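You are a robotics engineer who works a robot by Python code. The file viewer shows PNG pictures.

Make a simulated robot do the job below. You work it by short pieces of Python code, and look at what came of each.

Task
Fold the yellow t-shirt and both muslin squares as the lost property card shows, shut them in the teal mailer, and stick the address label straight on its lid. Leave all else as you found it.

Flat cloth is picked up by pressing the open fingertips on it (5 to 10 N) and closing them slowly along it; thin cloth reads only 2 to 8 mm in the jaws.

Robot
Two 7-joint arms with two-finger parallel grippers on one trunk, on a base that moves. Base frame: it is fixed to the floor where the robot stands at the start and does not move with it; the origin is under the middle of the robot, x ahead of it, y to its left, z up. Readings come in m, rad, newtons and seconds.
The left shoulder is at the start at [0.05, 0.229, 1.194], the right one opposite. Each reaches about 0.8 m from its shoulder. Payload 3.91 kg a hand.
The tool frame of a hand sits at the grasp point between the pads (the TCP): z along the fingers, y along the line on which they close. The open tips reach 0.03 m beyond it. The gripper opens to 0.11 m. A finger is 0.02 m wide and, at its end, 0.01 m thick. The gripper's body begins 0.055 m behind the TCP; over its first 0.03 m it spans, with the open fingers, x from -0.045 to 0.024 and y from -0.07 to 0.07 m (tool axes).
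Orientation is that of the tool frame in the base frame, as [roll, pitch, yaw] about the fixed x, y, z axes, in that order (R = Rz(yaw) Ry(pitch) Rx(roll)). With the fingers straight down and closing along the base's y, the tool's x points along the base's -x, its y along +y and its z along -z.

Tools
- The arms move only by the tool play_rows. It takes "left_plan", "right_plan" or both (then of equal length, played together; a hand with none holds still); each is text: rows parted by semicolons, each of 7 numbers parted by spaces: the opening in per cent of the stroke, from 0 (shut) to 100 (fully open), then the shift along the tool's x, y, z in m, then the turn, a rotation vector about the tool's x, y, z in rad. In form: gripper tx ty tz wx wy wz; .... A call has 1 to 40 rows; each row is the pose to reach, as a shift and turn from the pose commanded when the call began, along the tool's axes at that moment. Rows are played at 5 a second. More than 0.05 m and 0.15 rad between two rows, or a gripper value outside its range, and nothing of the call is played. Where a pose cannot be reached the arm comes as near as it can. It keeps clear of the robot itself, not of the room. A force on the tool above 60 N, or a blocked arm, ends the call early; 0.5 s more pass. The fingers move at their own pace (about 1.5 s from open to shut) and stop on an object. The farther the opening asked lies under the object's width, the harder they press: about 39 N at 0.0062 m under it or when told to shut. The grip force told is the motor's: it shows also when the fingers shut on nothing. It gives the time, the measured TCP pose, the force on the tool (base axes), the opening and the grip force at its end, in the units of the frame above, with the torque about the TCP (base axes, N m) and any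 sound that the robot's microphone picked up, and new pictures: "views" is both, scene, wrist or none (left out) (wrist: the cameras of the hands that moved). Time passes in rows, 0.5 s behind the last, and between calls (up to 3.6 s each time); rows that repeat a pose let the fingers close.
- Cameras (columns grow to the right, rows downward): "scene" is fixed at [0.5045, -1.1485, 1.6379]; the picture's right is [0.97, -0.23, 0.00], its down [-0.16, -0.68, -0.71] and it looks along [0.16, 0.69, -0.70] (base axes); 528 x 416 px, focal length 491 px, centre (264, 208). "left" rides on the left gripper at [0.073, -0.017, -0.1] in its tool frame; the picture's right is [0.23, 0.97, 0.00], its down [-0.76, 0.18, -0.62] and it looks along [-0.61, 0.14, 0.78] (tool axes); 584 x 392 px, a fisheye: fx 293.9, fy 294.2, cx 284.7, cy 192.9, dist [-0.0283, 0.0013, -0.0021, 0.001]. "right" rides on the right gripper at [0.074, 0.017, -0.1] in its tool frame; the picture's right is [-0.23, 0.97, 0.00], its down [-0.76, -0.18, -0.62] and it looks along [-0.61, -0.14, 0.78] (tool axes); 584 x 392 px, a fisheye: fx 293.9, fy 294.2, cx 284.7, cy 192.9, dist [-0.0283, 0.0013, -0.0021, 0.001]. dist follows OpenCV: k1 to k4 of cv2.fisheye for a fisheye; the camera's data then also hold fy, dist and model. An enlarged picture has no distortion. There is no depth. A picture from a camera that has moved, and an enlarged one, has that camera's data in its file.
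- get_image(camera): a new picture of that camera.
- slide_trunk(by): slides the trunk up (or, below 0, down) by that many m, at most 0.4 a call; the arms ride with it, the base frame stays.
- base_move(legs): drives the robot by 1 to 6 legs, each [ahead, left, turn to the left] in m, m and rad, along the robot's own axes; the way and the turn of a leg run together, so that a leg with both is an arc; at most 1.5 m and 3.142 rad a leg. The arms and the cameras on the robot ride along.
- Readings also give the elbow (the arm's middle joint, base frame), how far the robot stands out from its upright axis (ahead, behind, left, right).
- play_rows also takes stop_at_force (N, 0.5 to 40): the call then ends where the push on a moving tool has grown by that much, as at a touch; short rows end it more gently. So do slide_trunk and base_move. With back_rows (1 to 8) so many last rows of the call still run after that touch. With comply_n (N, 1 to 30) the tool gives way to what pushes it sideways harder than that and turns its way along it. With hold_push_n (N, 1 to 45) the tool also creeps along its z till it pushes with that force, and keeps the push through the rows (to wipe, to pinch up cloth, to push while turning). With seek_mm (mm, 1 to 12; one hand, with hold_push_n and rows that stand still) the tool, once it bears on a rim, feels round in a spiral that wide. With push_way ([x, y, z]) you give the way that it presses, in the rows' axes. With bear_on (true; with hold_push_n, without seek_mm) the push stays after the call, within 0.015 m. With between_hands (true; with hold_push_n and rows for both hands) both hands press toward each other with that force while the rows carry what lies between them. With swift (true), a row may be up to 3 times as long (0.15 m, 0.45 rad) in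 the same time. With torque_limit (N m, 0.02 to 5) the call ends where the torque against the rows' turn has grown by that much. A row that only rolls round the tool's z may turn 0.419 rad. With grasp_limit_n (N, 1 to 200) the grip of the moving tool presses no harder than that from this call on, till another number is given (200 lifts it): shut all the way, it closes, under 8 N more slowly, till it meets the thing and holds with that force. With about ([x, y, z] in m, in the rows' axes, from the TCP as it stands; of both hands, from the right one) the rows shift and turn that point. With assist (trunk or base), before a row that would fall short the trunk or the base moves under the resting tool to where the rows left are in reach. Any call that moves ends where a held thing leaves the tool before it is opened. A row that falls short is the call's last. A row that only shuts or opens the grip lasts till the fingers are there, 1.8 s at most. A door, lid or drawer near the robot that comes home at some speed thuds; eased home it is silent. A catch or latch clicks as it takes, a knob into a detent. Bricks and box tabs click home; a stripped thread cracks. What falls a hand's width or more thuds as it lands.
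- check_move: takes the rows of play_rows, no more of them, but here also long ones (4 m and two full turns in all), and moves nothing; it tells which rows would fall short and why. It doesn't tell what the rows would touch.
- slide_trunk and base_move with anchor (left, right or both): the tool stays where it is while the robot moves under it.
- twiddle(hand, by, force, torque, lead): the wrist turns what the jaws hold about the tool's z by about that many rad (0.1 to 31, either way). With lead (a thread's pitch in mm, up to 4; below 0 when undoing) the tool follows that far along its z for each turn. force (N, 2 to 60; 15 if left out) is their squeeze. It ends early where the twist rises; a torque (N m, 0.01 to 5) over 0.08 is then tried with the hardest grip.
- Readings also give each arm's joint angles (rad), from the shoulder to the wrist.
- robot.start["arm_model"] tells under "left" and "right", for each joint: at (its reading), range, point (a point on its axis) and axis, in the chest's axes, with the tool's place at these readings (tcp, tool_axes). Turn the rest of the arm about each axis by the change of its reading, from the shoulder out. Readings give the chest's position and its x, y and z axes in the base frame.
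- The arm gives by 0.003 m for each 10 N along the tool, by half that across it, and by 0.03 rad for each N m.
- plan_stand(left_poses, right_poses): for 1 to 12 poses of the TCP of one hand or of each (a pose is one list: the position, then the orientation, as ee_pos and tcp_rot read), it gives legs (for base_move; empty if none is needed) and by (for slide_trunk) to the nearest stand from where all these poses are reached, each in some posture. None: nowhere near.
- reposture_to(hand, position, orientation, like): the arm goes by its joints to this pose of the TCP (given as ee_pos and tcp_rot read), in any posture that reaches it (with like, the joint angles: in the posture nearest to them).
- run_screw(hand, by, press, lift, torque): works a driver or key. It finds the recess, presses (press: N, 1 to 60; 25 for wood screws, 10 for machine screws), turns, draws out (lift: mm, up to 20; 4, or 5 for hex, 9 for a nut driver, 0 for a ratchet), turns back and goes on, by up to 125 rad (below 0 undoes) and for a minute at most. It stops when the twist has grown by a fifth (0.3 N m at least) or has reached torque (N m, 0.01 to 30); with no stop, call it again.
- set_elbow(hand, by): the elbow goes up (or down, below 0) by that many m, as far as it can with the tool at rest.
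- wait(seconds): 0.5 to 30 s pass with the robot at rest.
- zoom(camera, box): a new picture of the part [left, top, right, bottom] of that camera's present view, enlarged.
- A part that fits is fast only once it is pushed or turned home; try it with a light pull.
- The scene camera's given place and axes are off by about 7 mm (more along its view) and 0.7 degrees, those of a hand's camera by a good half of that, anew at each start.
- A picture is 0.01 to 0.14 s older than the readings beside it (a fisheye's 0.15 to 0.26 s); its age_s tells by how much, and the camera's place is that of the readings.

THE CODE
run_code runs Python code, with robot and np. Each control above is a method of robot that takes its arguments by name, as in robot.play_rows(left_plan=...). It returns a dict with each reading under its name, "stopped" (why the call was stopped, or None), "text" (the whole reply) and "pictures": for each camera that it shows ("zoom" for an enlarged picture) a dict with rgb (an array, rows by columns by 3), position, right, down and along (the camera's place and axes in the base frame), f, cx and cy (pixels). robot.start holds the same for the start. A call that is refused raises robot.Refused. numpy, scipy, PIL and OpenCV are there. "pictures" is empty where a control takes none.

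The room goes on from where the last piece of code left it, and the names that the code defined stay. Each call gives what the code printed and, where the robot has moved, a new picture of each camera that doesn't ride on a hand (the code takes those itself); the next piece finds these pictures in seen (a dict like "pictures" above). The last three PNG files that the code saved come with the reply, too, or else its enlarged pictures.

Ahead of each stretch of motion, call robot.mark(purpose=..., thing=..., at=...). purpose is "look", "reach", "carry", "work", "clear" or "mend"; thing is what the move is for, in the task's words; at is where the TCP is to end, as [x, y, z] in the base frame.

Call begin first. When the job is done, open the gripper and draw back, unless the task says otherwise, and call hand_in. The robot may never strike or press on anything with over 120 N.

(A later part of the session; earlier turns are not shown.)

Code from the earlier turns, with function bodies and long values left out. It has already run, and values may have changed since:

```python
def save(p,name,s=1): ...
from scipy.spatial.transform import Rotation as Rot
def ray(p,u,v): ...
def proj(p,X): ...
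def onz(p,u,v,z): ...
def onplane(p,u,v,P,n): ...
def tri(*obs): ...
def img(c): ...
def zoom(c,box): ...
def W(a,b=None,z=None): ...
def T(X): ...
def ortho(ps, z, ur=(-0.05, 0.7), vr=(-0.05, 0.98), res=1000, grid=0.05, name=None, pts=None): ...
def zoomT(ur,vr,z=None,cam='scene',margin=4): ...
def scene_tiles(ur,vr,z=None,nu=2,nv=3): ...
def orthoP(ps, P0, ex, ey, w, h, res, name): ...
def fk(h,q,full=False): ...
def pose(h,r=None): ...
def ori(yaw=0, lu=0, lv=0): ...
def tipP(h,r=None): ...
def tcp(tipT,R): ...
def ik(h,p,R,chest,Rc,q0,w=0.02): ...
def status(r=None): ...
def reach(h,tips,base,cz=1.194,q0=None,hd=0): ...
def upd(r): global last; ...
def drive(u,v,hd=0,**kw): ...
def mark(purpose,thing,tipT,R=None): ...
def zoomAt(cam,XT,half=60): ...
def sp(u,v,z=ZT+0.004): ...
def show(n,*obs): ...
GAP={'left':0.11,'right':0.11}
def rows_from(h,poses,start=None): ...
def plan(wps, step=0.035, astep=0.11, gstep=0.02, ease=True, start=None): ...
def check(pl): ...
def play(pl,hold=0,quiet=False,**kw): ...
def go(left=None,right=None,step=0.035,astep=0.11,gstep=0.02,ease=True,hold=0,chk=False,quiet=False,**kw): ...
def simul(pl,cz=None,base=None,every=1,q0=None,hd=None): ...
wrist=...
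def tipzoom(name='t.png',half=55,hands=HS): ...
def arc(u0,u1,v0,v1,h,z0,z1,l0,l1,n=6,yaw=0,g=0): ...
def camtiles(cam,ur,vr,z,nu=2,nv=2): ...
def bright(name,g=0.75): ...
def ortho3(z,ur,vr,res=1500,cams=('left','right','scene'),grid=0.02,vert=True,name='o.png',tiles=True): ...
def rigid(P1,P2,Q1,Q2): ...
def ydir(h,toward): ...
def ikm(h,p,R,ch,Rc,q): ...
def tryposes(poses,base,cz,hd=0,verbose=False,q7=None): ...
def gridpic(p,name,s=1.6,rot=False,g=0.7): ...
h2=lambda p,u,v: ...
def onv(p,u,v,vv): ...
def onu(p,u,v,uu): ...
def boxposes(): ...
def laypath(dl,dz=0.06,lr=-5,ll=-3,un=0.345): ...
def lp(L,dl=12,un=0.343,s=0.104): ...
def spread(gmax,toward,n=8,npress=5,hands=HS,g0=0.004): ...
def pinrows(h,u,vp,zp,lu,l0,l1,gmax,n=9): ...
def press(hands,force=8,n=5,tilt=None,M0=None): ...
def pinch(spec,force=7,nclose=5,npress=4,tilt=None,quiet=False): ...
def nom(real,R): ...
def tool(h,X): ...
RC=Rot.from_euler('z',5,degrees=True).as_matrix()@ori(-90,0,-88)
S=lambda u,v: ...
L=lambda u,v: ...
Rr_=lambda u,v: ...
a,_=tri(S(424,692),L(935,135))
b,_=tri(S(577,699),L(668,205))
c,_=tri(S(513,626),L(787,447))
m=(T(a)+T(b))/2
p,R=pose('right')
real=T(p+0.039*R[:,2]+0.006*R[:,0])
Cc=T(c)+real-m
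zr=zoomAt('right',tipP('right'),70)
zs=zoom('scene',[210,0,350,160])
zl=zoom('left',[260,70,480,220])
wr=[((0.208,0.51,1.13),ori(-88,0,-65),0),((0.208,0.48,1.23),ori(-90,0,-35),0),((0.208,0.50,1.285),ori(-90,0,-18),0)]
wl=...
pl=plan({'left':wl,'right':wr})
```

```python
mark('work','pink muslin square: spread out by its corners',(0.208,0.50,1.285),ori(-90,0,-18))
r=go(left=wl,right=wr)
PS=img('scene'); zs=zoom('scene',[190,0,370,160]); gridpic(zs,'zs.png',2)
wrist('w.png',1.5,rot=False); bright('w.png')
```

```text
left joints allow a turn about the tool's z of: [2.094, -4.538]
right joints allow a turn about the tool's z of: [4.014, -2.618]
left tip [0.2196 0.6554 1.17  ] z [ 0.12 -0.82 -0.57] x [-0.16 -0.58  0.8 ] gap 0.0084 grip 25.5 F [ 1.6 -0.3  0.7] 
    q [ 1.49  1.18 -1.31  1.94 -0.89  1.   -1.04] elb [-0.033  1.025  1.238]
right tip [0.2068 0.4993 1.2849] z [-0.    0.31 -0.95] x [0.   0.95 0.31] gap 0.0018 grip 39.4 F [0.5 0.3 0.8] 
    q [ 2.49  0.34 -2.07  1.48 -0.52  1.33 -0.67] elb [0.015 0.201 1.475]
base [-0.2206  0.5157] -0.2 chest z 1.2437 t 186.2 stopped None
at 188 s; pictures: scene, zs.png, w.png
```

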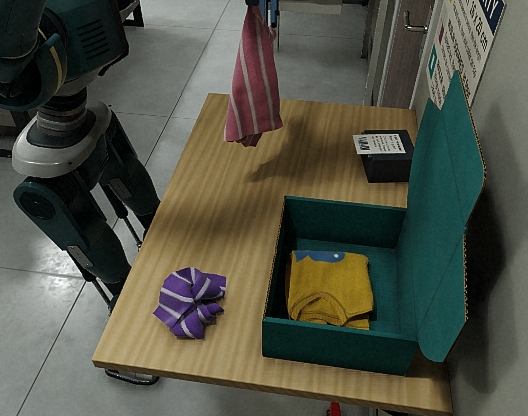

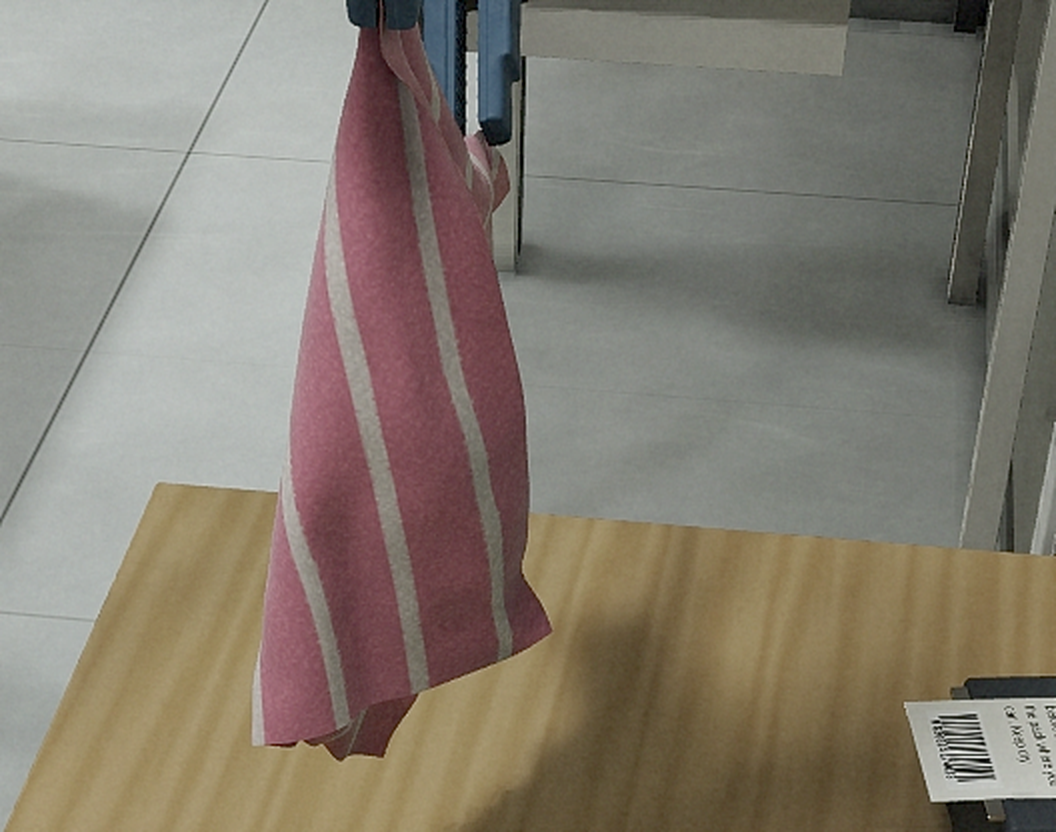

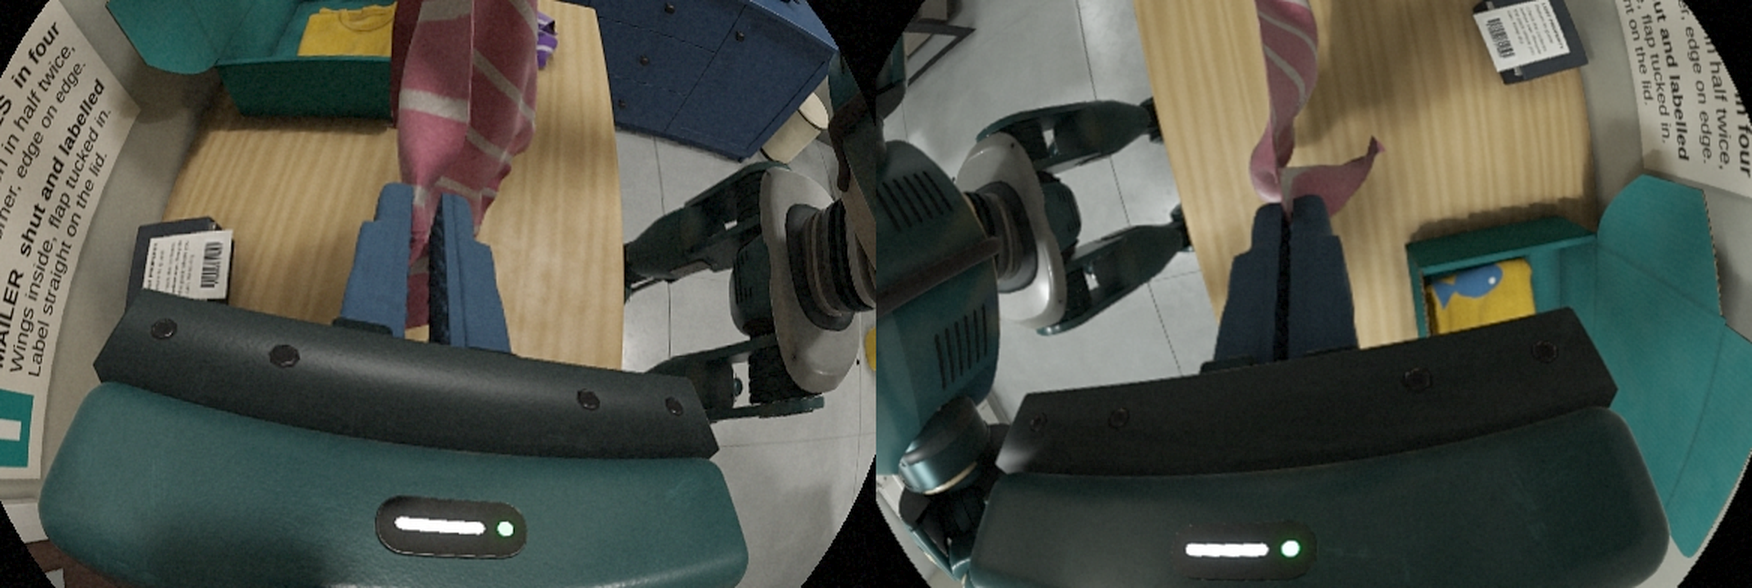

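```python
wr=[((0.208,0.555,1.30),ori(-90,0,-5),0),((0.208,0.56,1.30),ori(-90,0,-2),0),((0.208,0.56,1.30),ori(-90,0,-2),0)]
wl=[((0.217,0.64,1.13),ori(87,-4,68),0),((0.216,0.655,1.115),ori(88,-3,73),0.04),((0.215,0.73,1.05),ori(90,0,85),0.04)]
t=go(left=wl,right=wr,chk=True)
if 'short' not in t:
    mark('reach','pink muslin square second corner',(0.215,0.73,1.05),ori(90,0,85))
    r=go(left=wl[:1],right=wr[:1],quiet=True,ease=False)
    r=go(left=wl[1:],right=wr[1:])
    zs=zoom('scene',[190,0,370,160]); gridpic(zs,'zs.png',2)
    wrist('w.png',1.5,rot=False); bright('w.png')
```

```text
9 rows: every row is in reach
left joints allow a turn about the tool's z of: [1.222, -5.236]
right joints allow a turn about the tool's z of: [3.84, -2.618]
left tip [0.2155 0.7293 1.0496] z [-0.01 -1.   -0.09] x [-0.   -0.09  1.  ] gap 0.0395 grip 0.1 F [ 2.  -0.2  1.8] 
    q [ 0.89  1.17 -1.23  1.51 -0.23  1.23 -1.86] elb [-0.059  1.024  1.163]
right tip [0.2079 0.5601 1.2995] z [-0.    0.04 -1.  ] x [0.   1.   0.04] gap 0.0018 grip 38.7 F [ 0.  -0.1  0.1] 
    q [ 2.48 -0.03 -2.05  1.12 -0.54  1.6  -0.62] elb [0.025 0.315 1.483]
base [-0.2206  0.5157] -0.2 chest z 1.2449 t 193.4 stopped None
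at 195 s; pictures: scene, zs.png, w.png
```

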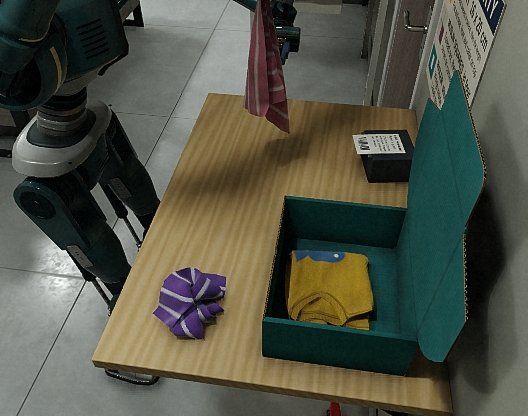

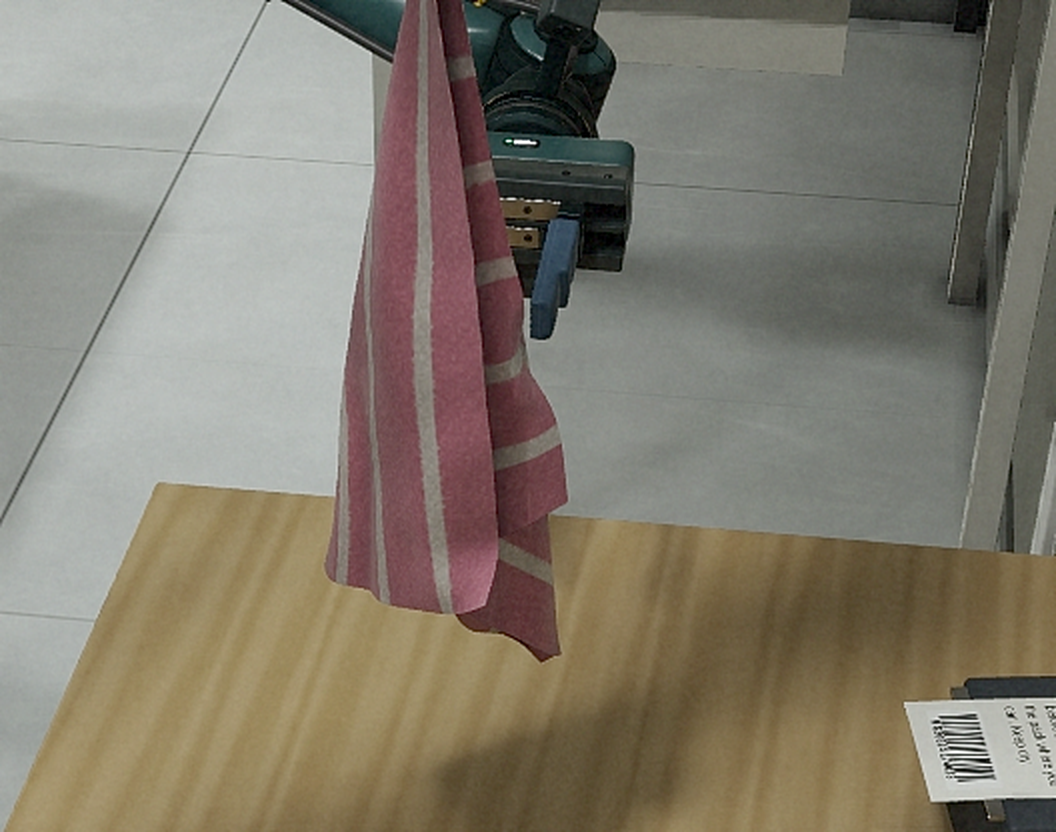

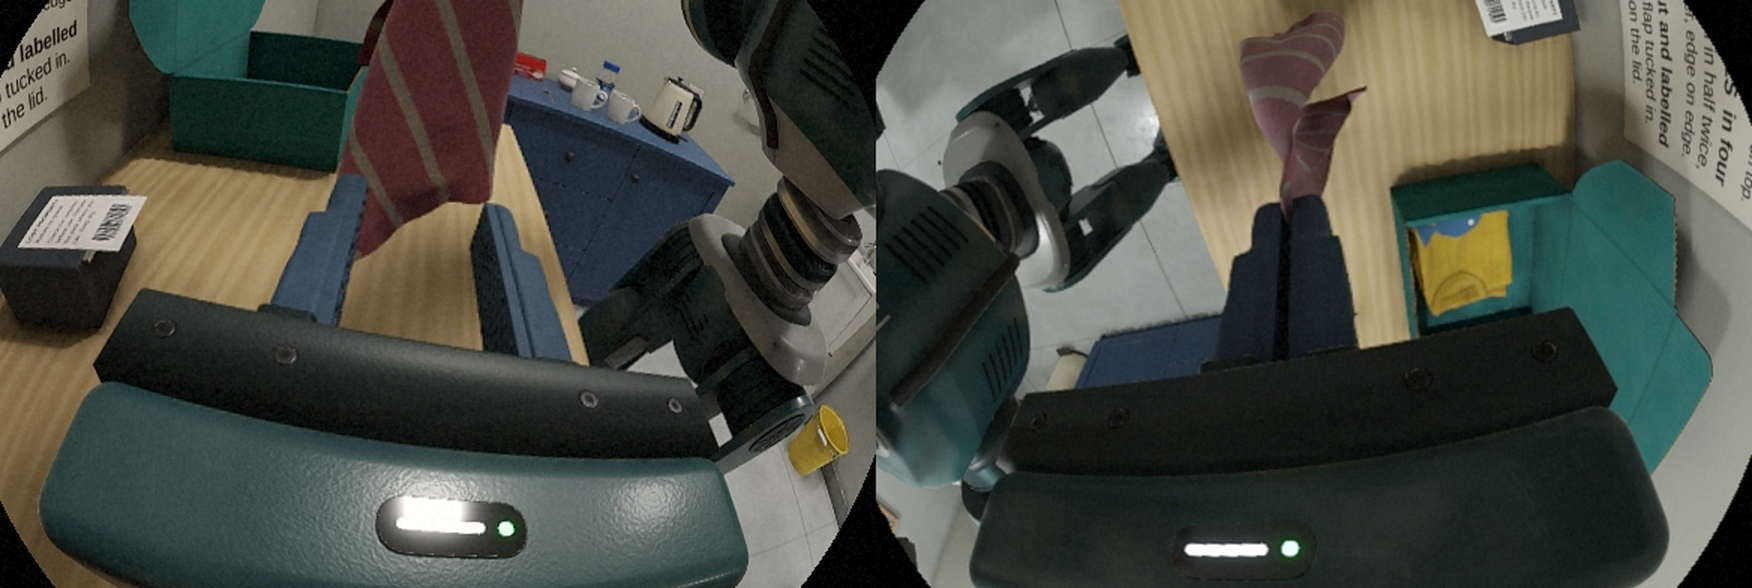

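```python
zs=zoom('scene',[220,0,330,140]); gridpic(zs,'zs.png',2.4)
zr=zoom('right',[220,0,360,150]); gridpic(zr,'zr.png',1.7,g=0.6)
zl=zoom('left',[190,0,380,190]); gridpic(zl,'zl.png',1.7,g=0.6)
```

```text
at 200 s; pictures: zs.png, zr.png, zl.png
```

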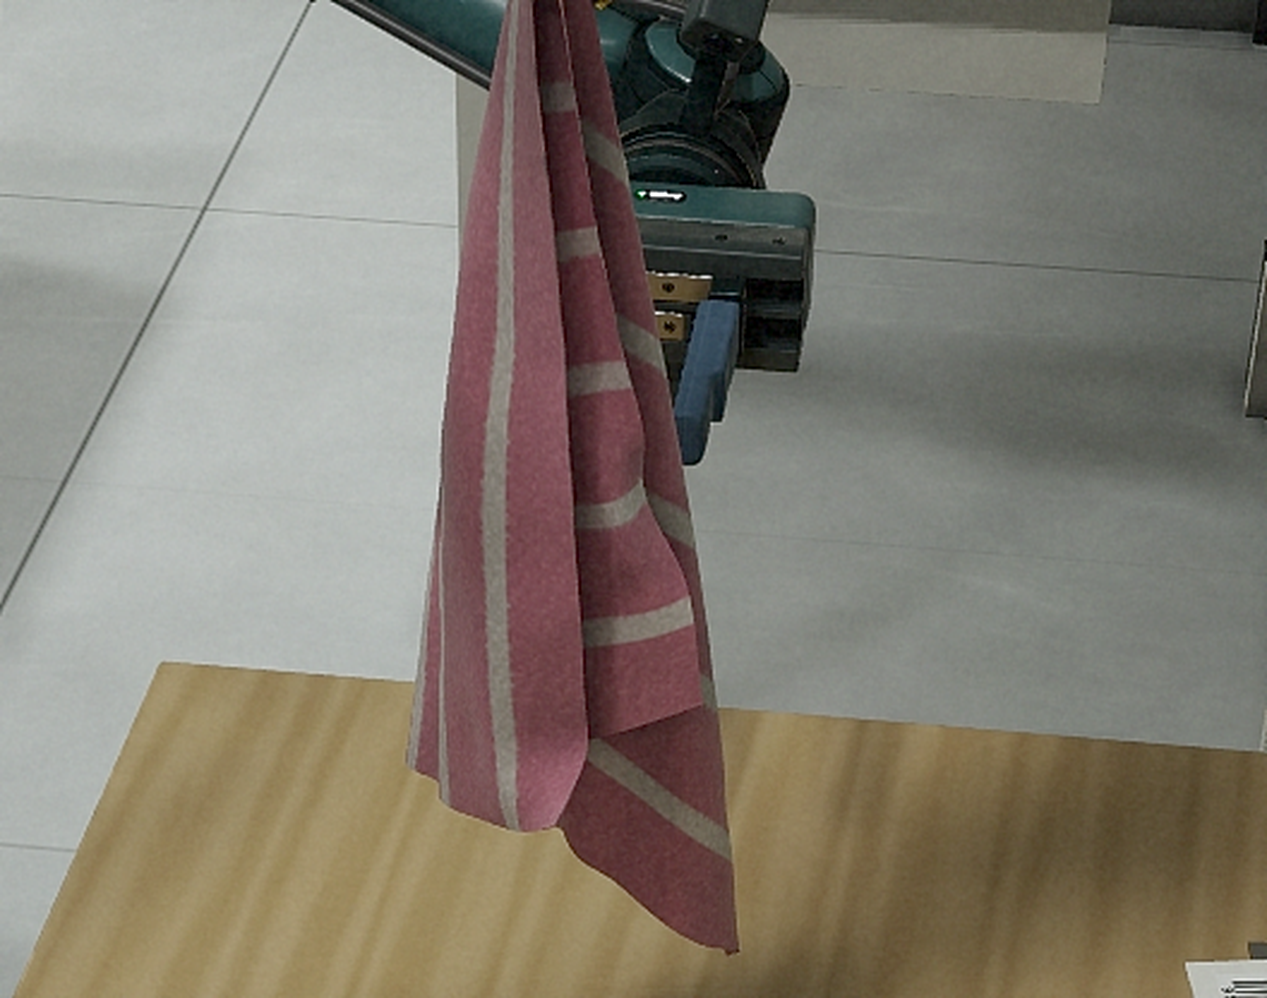

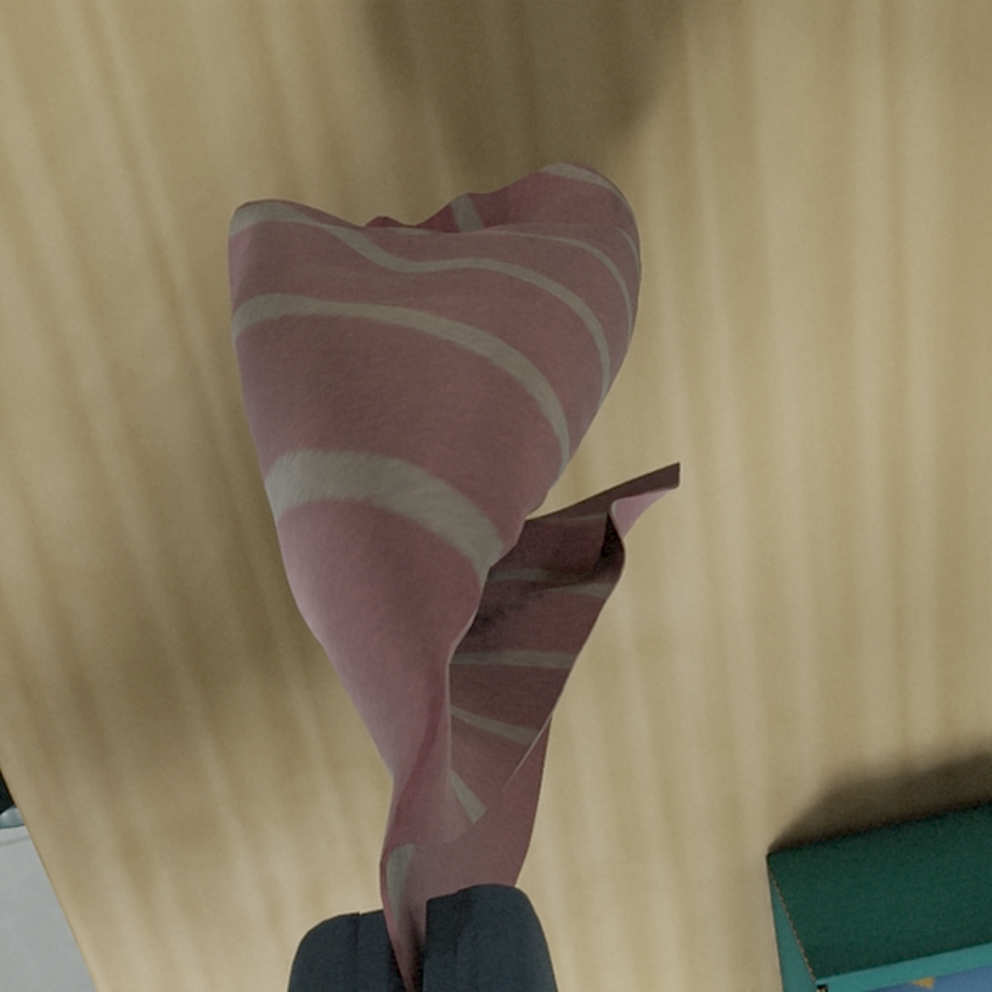

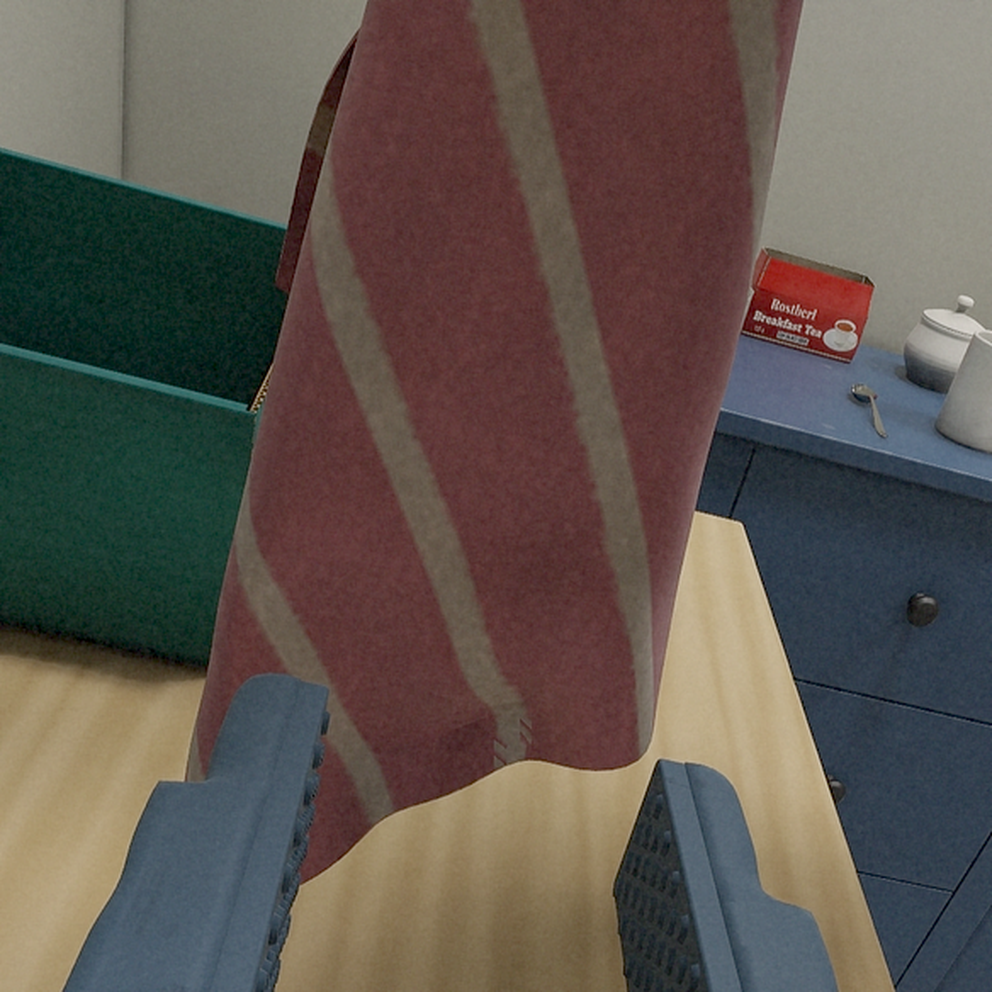

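```python
S=lambda u,v:(zs,u/2.4,v/2.4); L=lambda u,v:(zl,u/1.7,v/1.7); Rr_=lambda u,v:(zr,u/1.7,v/1.7)
show('B SR',S(703,705),Rr_(680,463)); show('B LR',L(277,285),Rr_(680,463)); show('B SL',S(703,705),L(277,285))
show('st1',S(690,610),Rr_(672,490),L(315,135))
show('st2',S(643,492),Rr_(612,510))
show('st3',S(628,375),Rr_(610,588))
show('in',S(590,738),Rr_(540,517))
show('low',S(738,952),Rr_(560,163))
show('cone L',L(645,755),Rr_(240,210))
show('cone mid',L(510,762),Rr_(400,228))
```

```text
B SR [0.2656 0.5532 1.0465] [0.009, 0.009]
B LR [0.262  0.5547 1.0567] [0.0062, 0.0062]
B SL [0.2726 0.543  1.0538] [0.003, 0.003]
st1 [0.2616 0.5536 1.0823] [0.0083, 0.0102, 0.0035]
st2 [0.2454 0.561  1.1136] [0.0084, 0.0084]
st3 [0.2411 0.5568 1.1529] [0.0081, 0.0081]
in [0.2313 0.5471 1.0362] [0.0089, 0.0089]
low [0.2649 0.6123 0.9106] [0.0193, 0.0193]
cone L [0.1695 0.6213 1.0023] [0.0034, 0.0034]
cone mid [0.2005 0.6091 0.9862] [0.0011, 0.0011]
at 200 s; pictures: none, as the robot has not moved
```

```python
wr=[((0.208,0.56,1.30),ori(-10,0,-2),0)]
wl=[((0.225,0.685,1.06),ori(90,0,88),0.04)]
t=go(left=wl,right=wr,chk=True,astep=0.12)
if 'short' not in t:
    mark('reach','pink muslin square second corner',(0.225,0.61,1.06),ori(90,0,88))
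    r=go(left=wl,right=wr,astep=0.12)
    zs=zoom('scene',[220,0,330,140]); gridpic(zs,'zs.png',2.4)
    zr=zoom('right',[180,0,400,220]); gridpic(zr,'zr.png',1.7,g=0.6)
    zl=zoom('left',[190,0,380,190]); gridpic(zl,'zl.png',1.7,g=0.6)
```

```text
14 rows: every row is in reach
left joints allow a turn about the tool's z of: [1.745, -5.411]
right joints allow a turn about the tool's z of: [5.236, -1.222]
left tip [0.2246 0.6848 1.0604] z [ 0.   -1.   -0.04] x [ 0.   -0.04  1.  ] gap 0.0395 grip 0.1 F [2.2 0.  1.5] 
    q [ 0.92  1.11 -1.25  1.57 -0.2   1.12 -1.85] elb [-0.042  1.014  1.155]
right tip [0.2086 0.5598 1.3002] z [-0.    0.04 -1.  ] x [-0.98  0.17  0.01] gap 0.0018 grip 38.9 F [ 0.1  0.  -0.1] 
    q [ 2.33  0.02 -1.78  1.11 -0.79  1.72 -1.89] elb [0.056 0.301 1.454]
base [-0.2206  0.5157] -0.2 chest z 1.2446 t 204.2 stopped None
at 206 s; pictures: scene, zs.png, zr.png, zl.png
```

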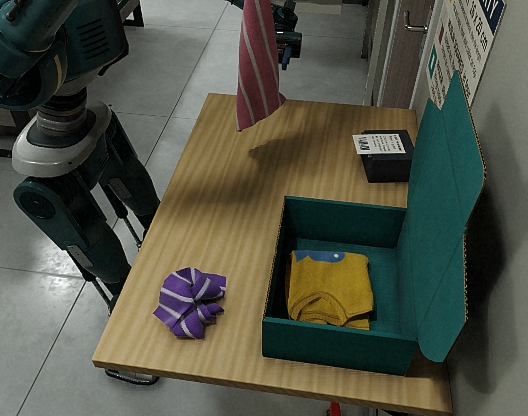

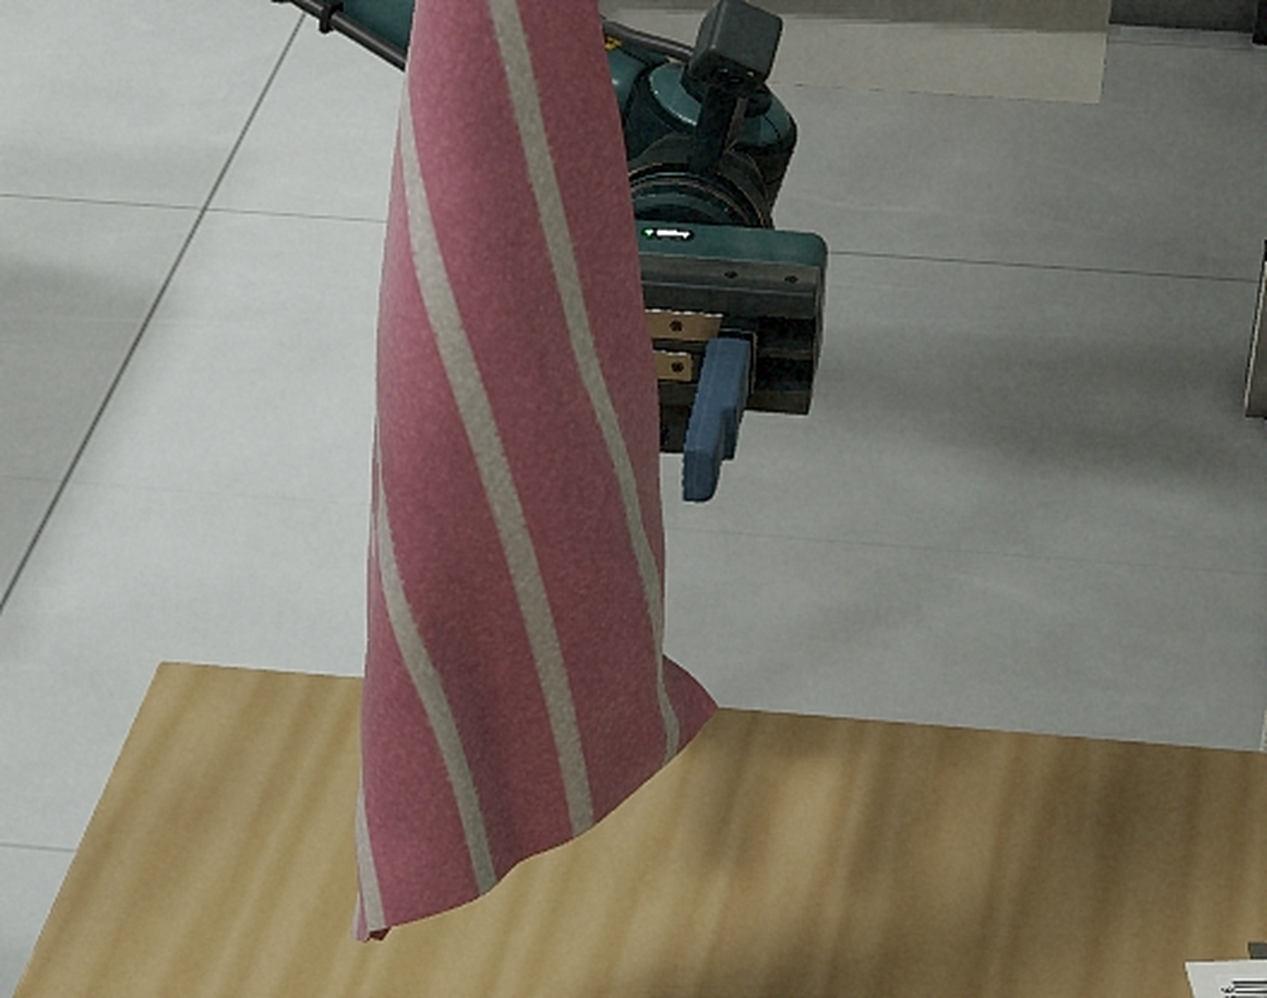

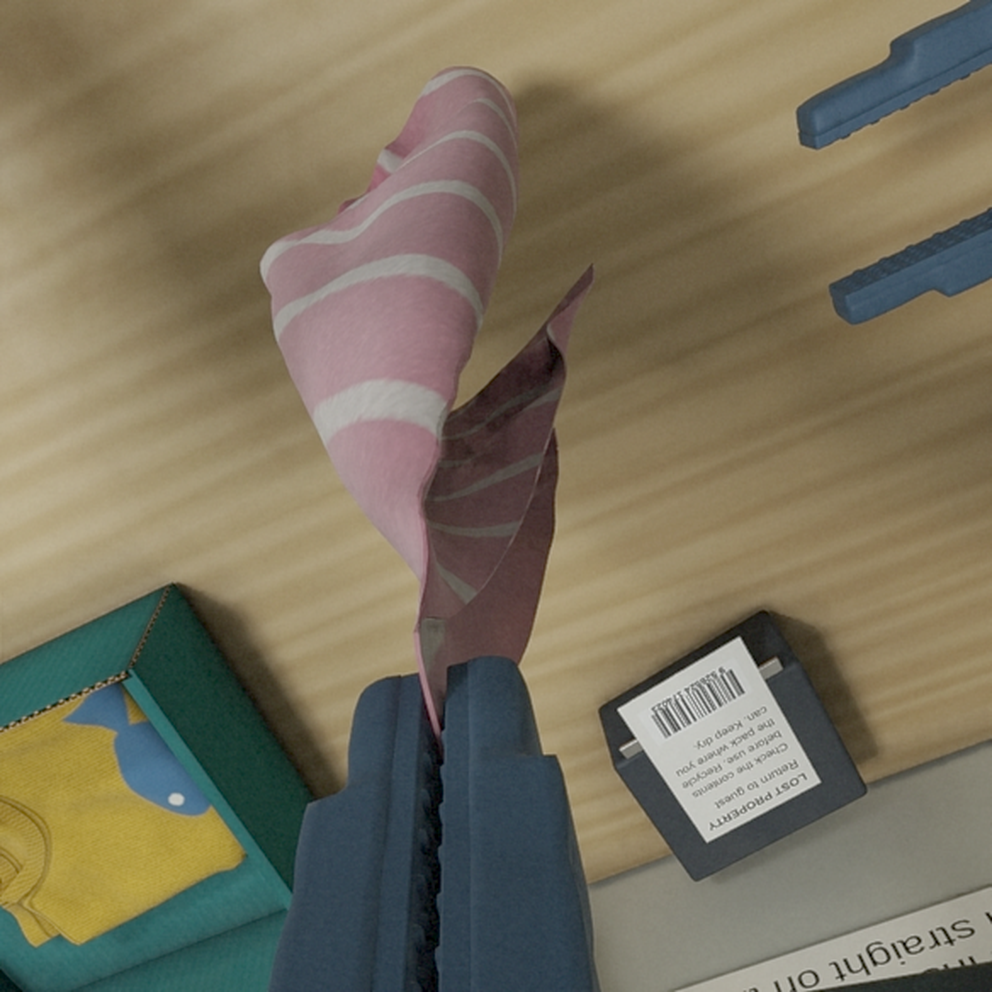

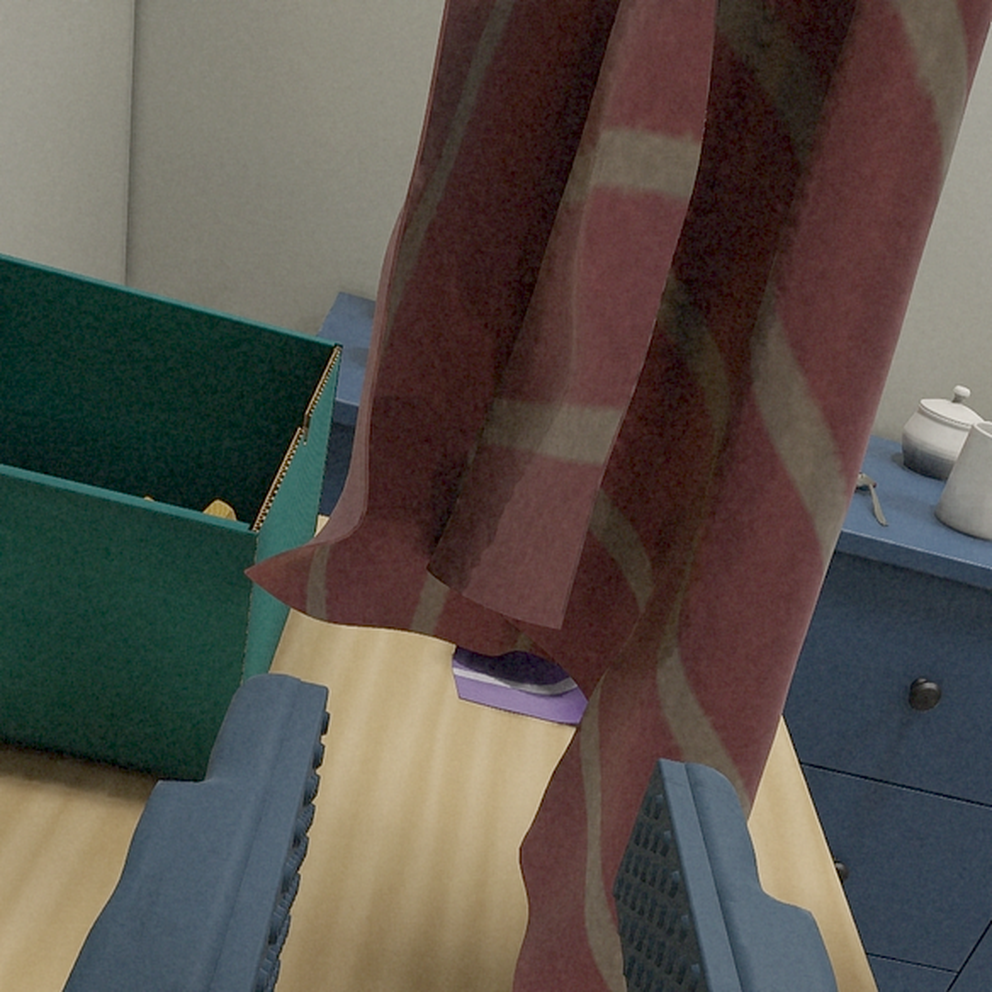

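```python
zr=zoom('right',[240,0,420,150]); gridpic(zr,'zr.png',1.7,g=0.6)
zl=zoom('left',[190,0,380,190]); gridpic(zl,'zl.png',1.7,g=0.6)
zl2=zoom('left',[190,0,380,190]); print(np.abs(zl2['rgb'].astype(float)-zl['rgb']).mean())
```

```text
4.632553011822106
at 206 s; pictures: zr.png, zl.png
```

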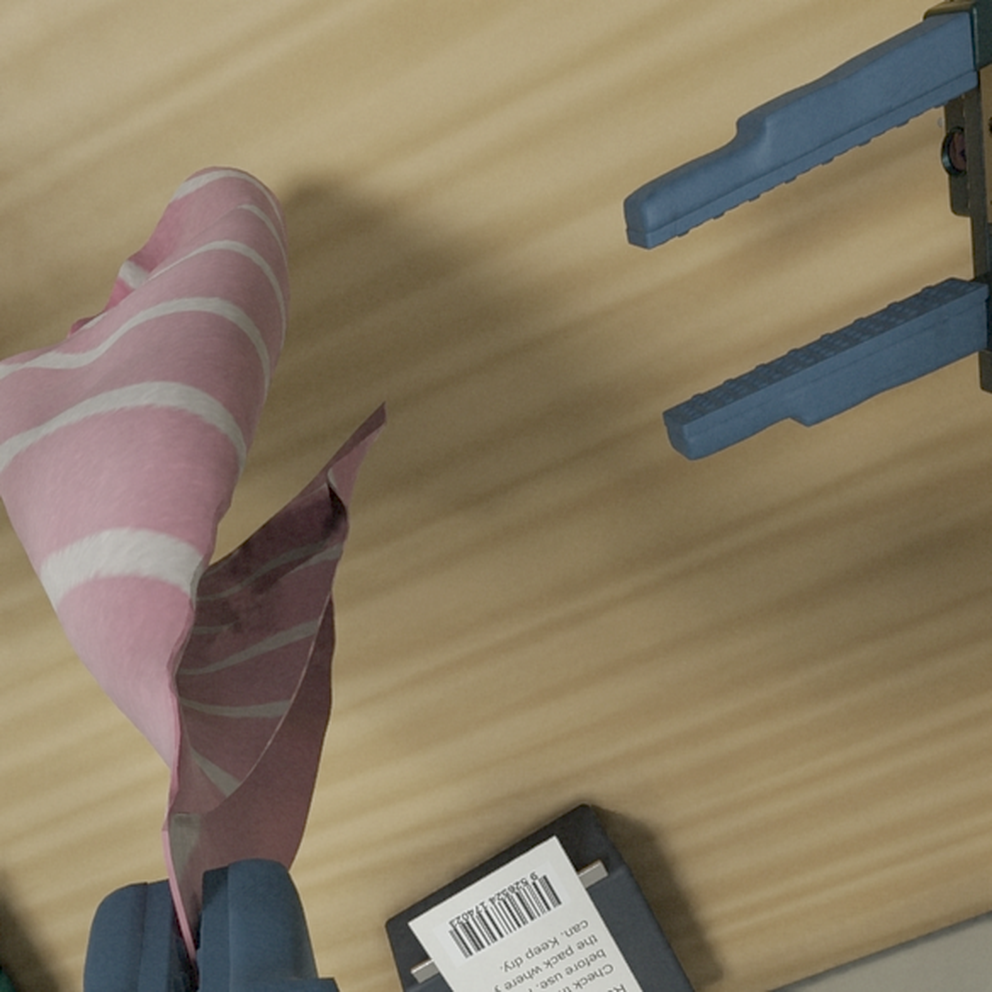

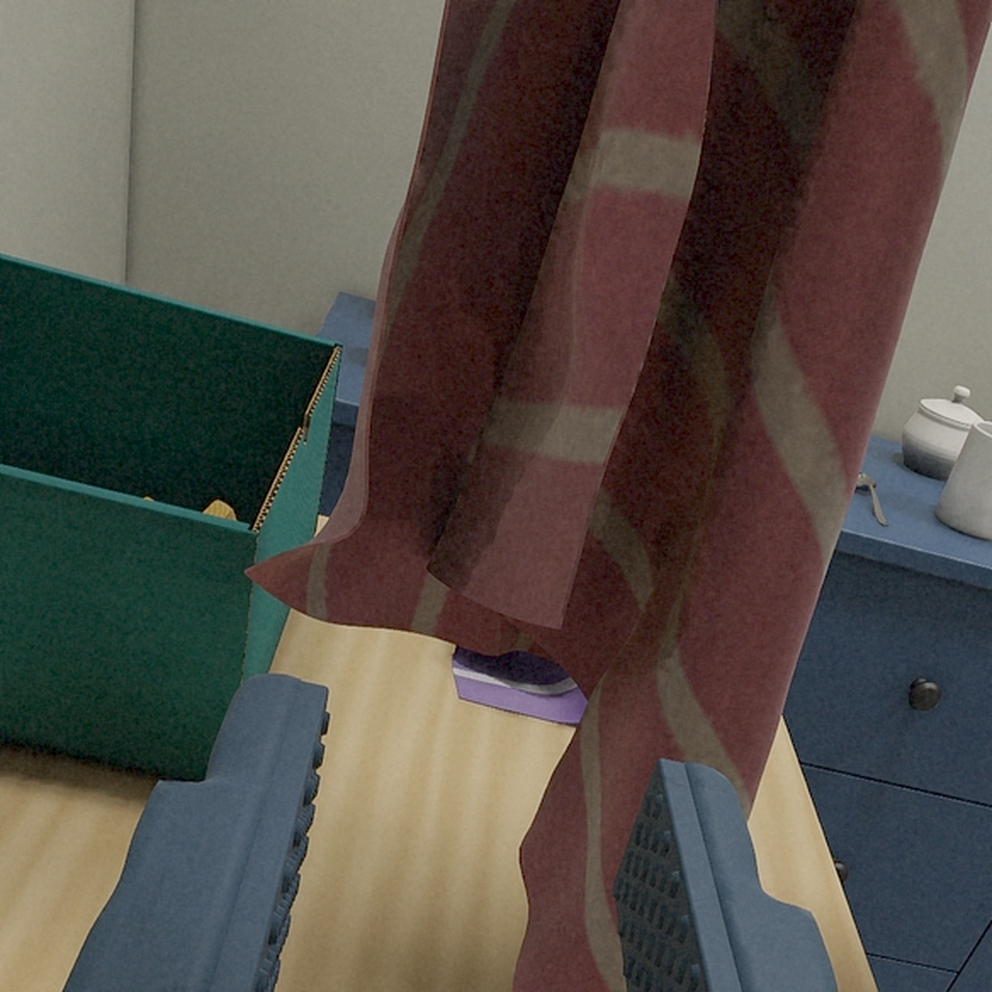

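```python
L=lambda u,v:(zl,u/1.7,v/1.7); Rr_=lambda u,v:(zr,u/1.7,v/1.7)
show('B',L(560,628),Rr_(384,403)); show('st1',L(612,435),Rr_(365,450)); show('st2',L(698,168),Rr_(330,478))
show('in',L(430,570),Rr_(210,565))
show('tip near',L(668,761),Rr_(645,247)); show('tip far',L(328,686),Rr_(680,425))
p,R=pose('left'); print(T(p+0.039*R[:,2]+0.006*R[:,0]+0.02*R[:,1]),T(p+0.039*R[:,2]+0.006*R[:,0]-0.02*R[:,1]))
```

```text
B [0.2097 0.6125 1.0563] [0.0042, 0.0042]
st1 [0.2104 0.603  1.0859] [0.0024, 0.0024]
st2 [0.2063 0.5919 1.1218] [0.0033, 0.0033]
in [0.2318 0.5534 1.0376] [0.004, 0.004]
tip near [0.2016 0.6788 1.0706] [0.0044, 0.0044]
tip far [0.2431 0.6803 1.0712] [0.0049, 0.0049]
[0.2046 0.6754 1.0661] [0.2446 0.6756 1.066 ]
at 206 s; pictures: none, as the robot has not moved
```

```python
RB=Rot.from_euler('z',8,degrees=True).as_matrix()@ori(90,0,84)
r=go(left=[((0.214,0.635,1.058),RB,0.036),((0.217,0.594,1.056),RB,0.032)],step=0.028,quiet=True)
r=go(left=[((0.217,0.594,1.056),RB,0.0)],gstep=0.04,hold=1)
zr=zoom('right',[240,0,420,150]); gridpic(zr,'zr.png',1.5,g=0.6)
zl=zoomAt('left',tipP('left'),70); gridpic(zl,'zl.png',1.5,g=0.6)
```

```text
left joints allow a turn about the tool's z of: [1.92, -5.585]
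left tip [0.217  0.5944 1.0558] z [ 0.14 -0.98 -0.1 ] x [ 0.01 -0.1   0.99] gap 0.0018 grip 38.9 F [ 2.1 -0.4  1.3] 
    q [ 0.93  1.06 -1.32  1.85 -0.27  0.64 -1.79] elb [-0.032  1.007  1.148]
right tip [0.2087 0.5597 1.3002] z [ 0.    0.04 -1.  ] x [-0.98  0.18  0.01] gap 0.0018 grip 39.0 F [ 0.   0.  -0.1] 
    q [ 2.33  0.02 -1.78  1.11 -0.79  1.72 -1.88] elb [0.056 0.301 1.454]
base [-0.2206  0.5157] -0.2 chest z 1.2447 t 208.0 stopped None
at 208 s; pictures: scene, zr.png, zl.png
```

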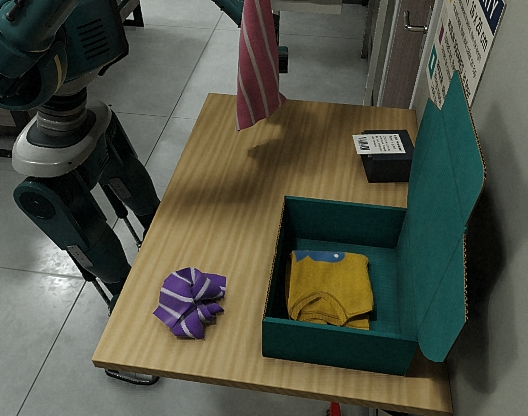

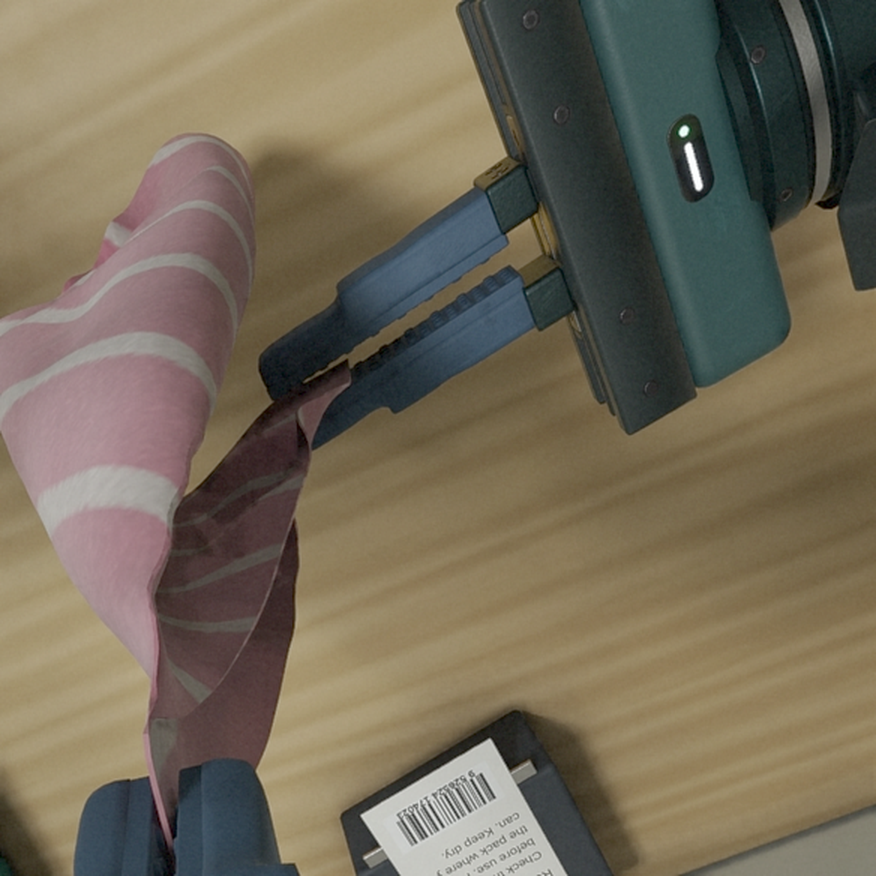

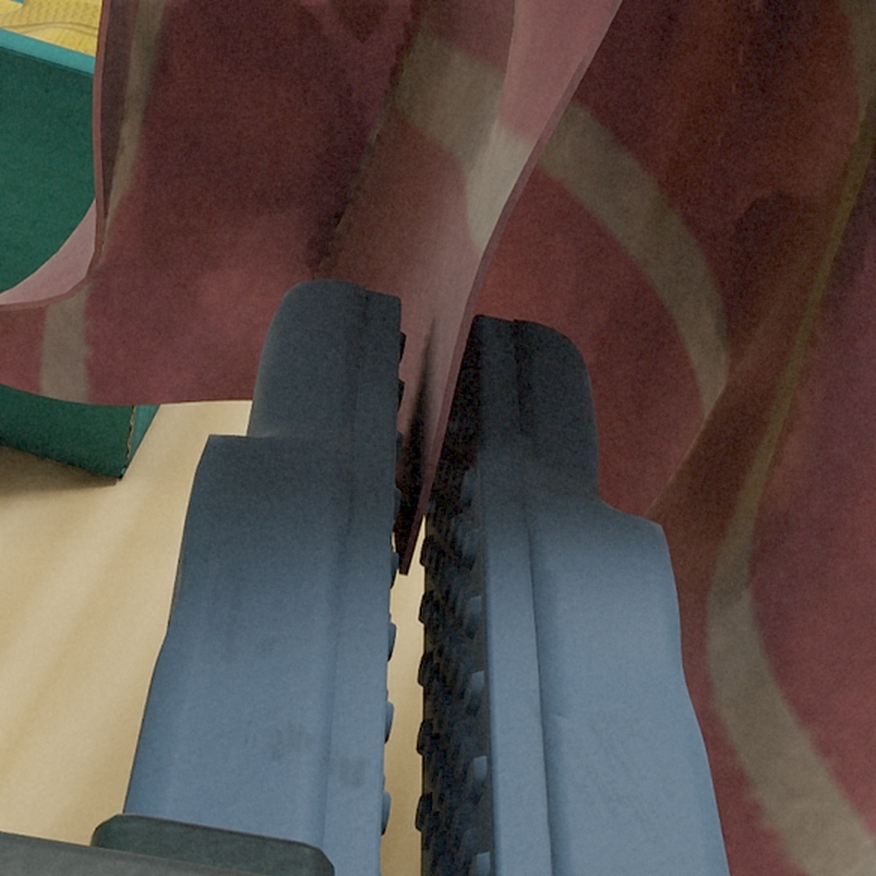

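```python
zl=zoomAt('left',tipP('left'),50); gridpic(zl,'zl.png',1.2,g=0.6)
def stretch_path(M0,M1,a0,D0,D1,yr0,lr0,lr1,ll0,ll1,yl0,n=5,zb=0.025):
    wl=[];wr=[]
    for i in range(1,n+1):
        s=i/n; a=np.radians(a0*(1-s)); D=D0+(D1-D0)*s
        M=np.array(M0)+(np.array(M1)-np.array(M0))*s+[0,0,zb*np.sin(np.pi*s)]
        d=np.array([0,np.cos(a),-np.sin(a)])*D/2
        k=min(1,s*1.6)
        wr.append((M-d,ori(yr0+(-90-yr0)*k,0,lr0+(lr1-lr0)*s),0))
        wl.append((M+d,Rot.from_euler('z',yl0*(1-k),degrees=True).as_matrix()@ori(90,0,ll0+(ll1-ll0)*s),0))
    return wl,wr
pL,pR=tipP('left'),tipP('right'); dd=pL-pR; a0=np.degrees(np.arctan2(-dd[2],dd[1])); print(a0,np.linalg.norm(dd))
wl,wr=stretch_path((pL+pR)/2,(0.06,0.59,1.16),a0,np.linalg.norm(dd),0.25,-10,-2,-11,84,11,8,zb=0.035)
go(left=wl,right=wr,chk=True)
pl=plan({'left':wl,'right':wr}); simul(pl,every=4)
def campts(p,R): return [p+R@np.array(x) for x in ((0.11,0,-0.11),(0.074,0,-0.1),(0.024,0,-0.055),(0,0,0),(0.04,0,-0.2))]
print([round(float(min(np.linalg.norm(x-y) for x in campts(*a[:2]) for y in campts(*b[:2]))),3) for a,b in zip(pl['left'],pl['right'])])
```

```text
81.92645453895358 0.2470399654212944
19 rows: every row is in reach
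left 0 [0.213 0.598 1.059] err 0.000 0.00 [ 0.96  1.08 -1.34  1.87 -0.3   0.63 -1.75] elb [-0.03  1.01  1.16]
left 4 [0.182 0.631 1.083] err 0.000 0.00 [ 1.23  1.25 -1.46  2.03 -0.59  0.69 -1.35] elb [-0.06  1.03  1.21]
left 8 [0.153 0.662 1.109] err 0.000 0.00 [ 1.44  1.34 -1.47  2.14 -0.84  0.9  -1.  ] elb [-0.08  1.04  1.24]
left 12 [0.125 0.686 1.131] err 0.000 0.00 [ 1.6   1.36 -1.42  2.21 -0.97  1.16 -0.77] elb [-0.09  1.04  1.25]
left 16 [0.076 0.712 1.155] err 0.000 0.00 [ 1.82  1.26 -1.35  2.34 -1.06  1.54 -0.42] elb [-0.06  1.04  1.28]
left 18 [0.06  0.715 1.16 ] err 0.000 0.00 [ 1.89  1.19 -1.35  2.37 -1.05  1.65 -0.3 ] elb [-0.04  1.03  1.29]
right 0 [0.206 0.556 1.302] err 0.000 0.00 [ 2.34  0.03 -1.79  1.13 -0.78  1.71 -1.84] elb [0.05 0.3  1.46]
right 4 [0.182 0.528 1.308] err 0.000 0.00 [ 2.43  0.16 -1.85  1.32 -0.7   1.63 -1.42] elb [0.03 0.26 1.48]
right 8 [0.153 0.502 1.299] err 0.000 0.00 [ 2.54  0.28 -1.93  1.54 -0.61  1.52 -1.  ] elb [0.   0.22 1.49]
right 12 [0.125 0.482 1.273] err 0.000 0.00 [ 2.65  0.36 -2.04  1.76 -0.54  1.37 -0.6 ] elb [-0.02  0.19  1.5 ]
right 16 [0.076 0.466 1.193] err 0.000 0.00 [ 2.69  0.47 -2.13  2.13 -0.6   1.07 -0.39] elb [-0.04  0.16  1.5 ]
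right 18 [0.06  0.465 1.16 ] err 0.000 0.00 [ 2.68  0.47 -2.16  2.25 -0.65  0.94 -0.34] elb [-0.04  0.16  1.49]
[0.222, 0.222, 0.222, 0.222, 0.222, 0.222, 0.222, 0.221, 0.22, 0.207, 0.195, 0.183, 0.171, 0.158, 0.141, 0.124, 0.107, 0.094, 0.087]
at 208 s; pictures: scene, zl.png
```

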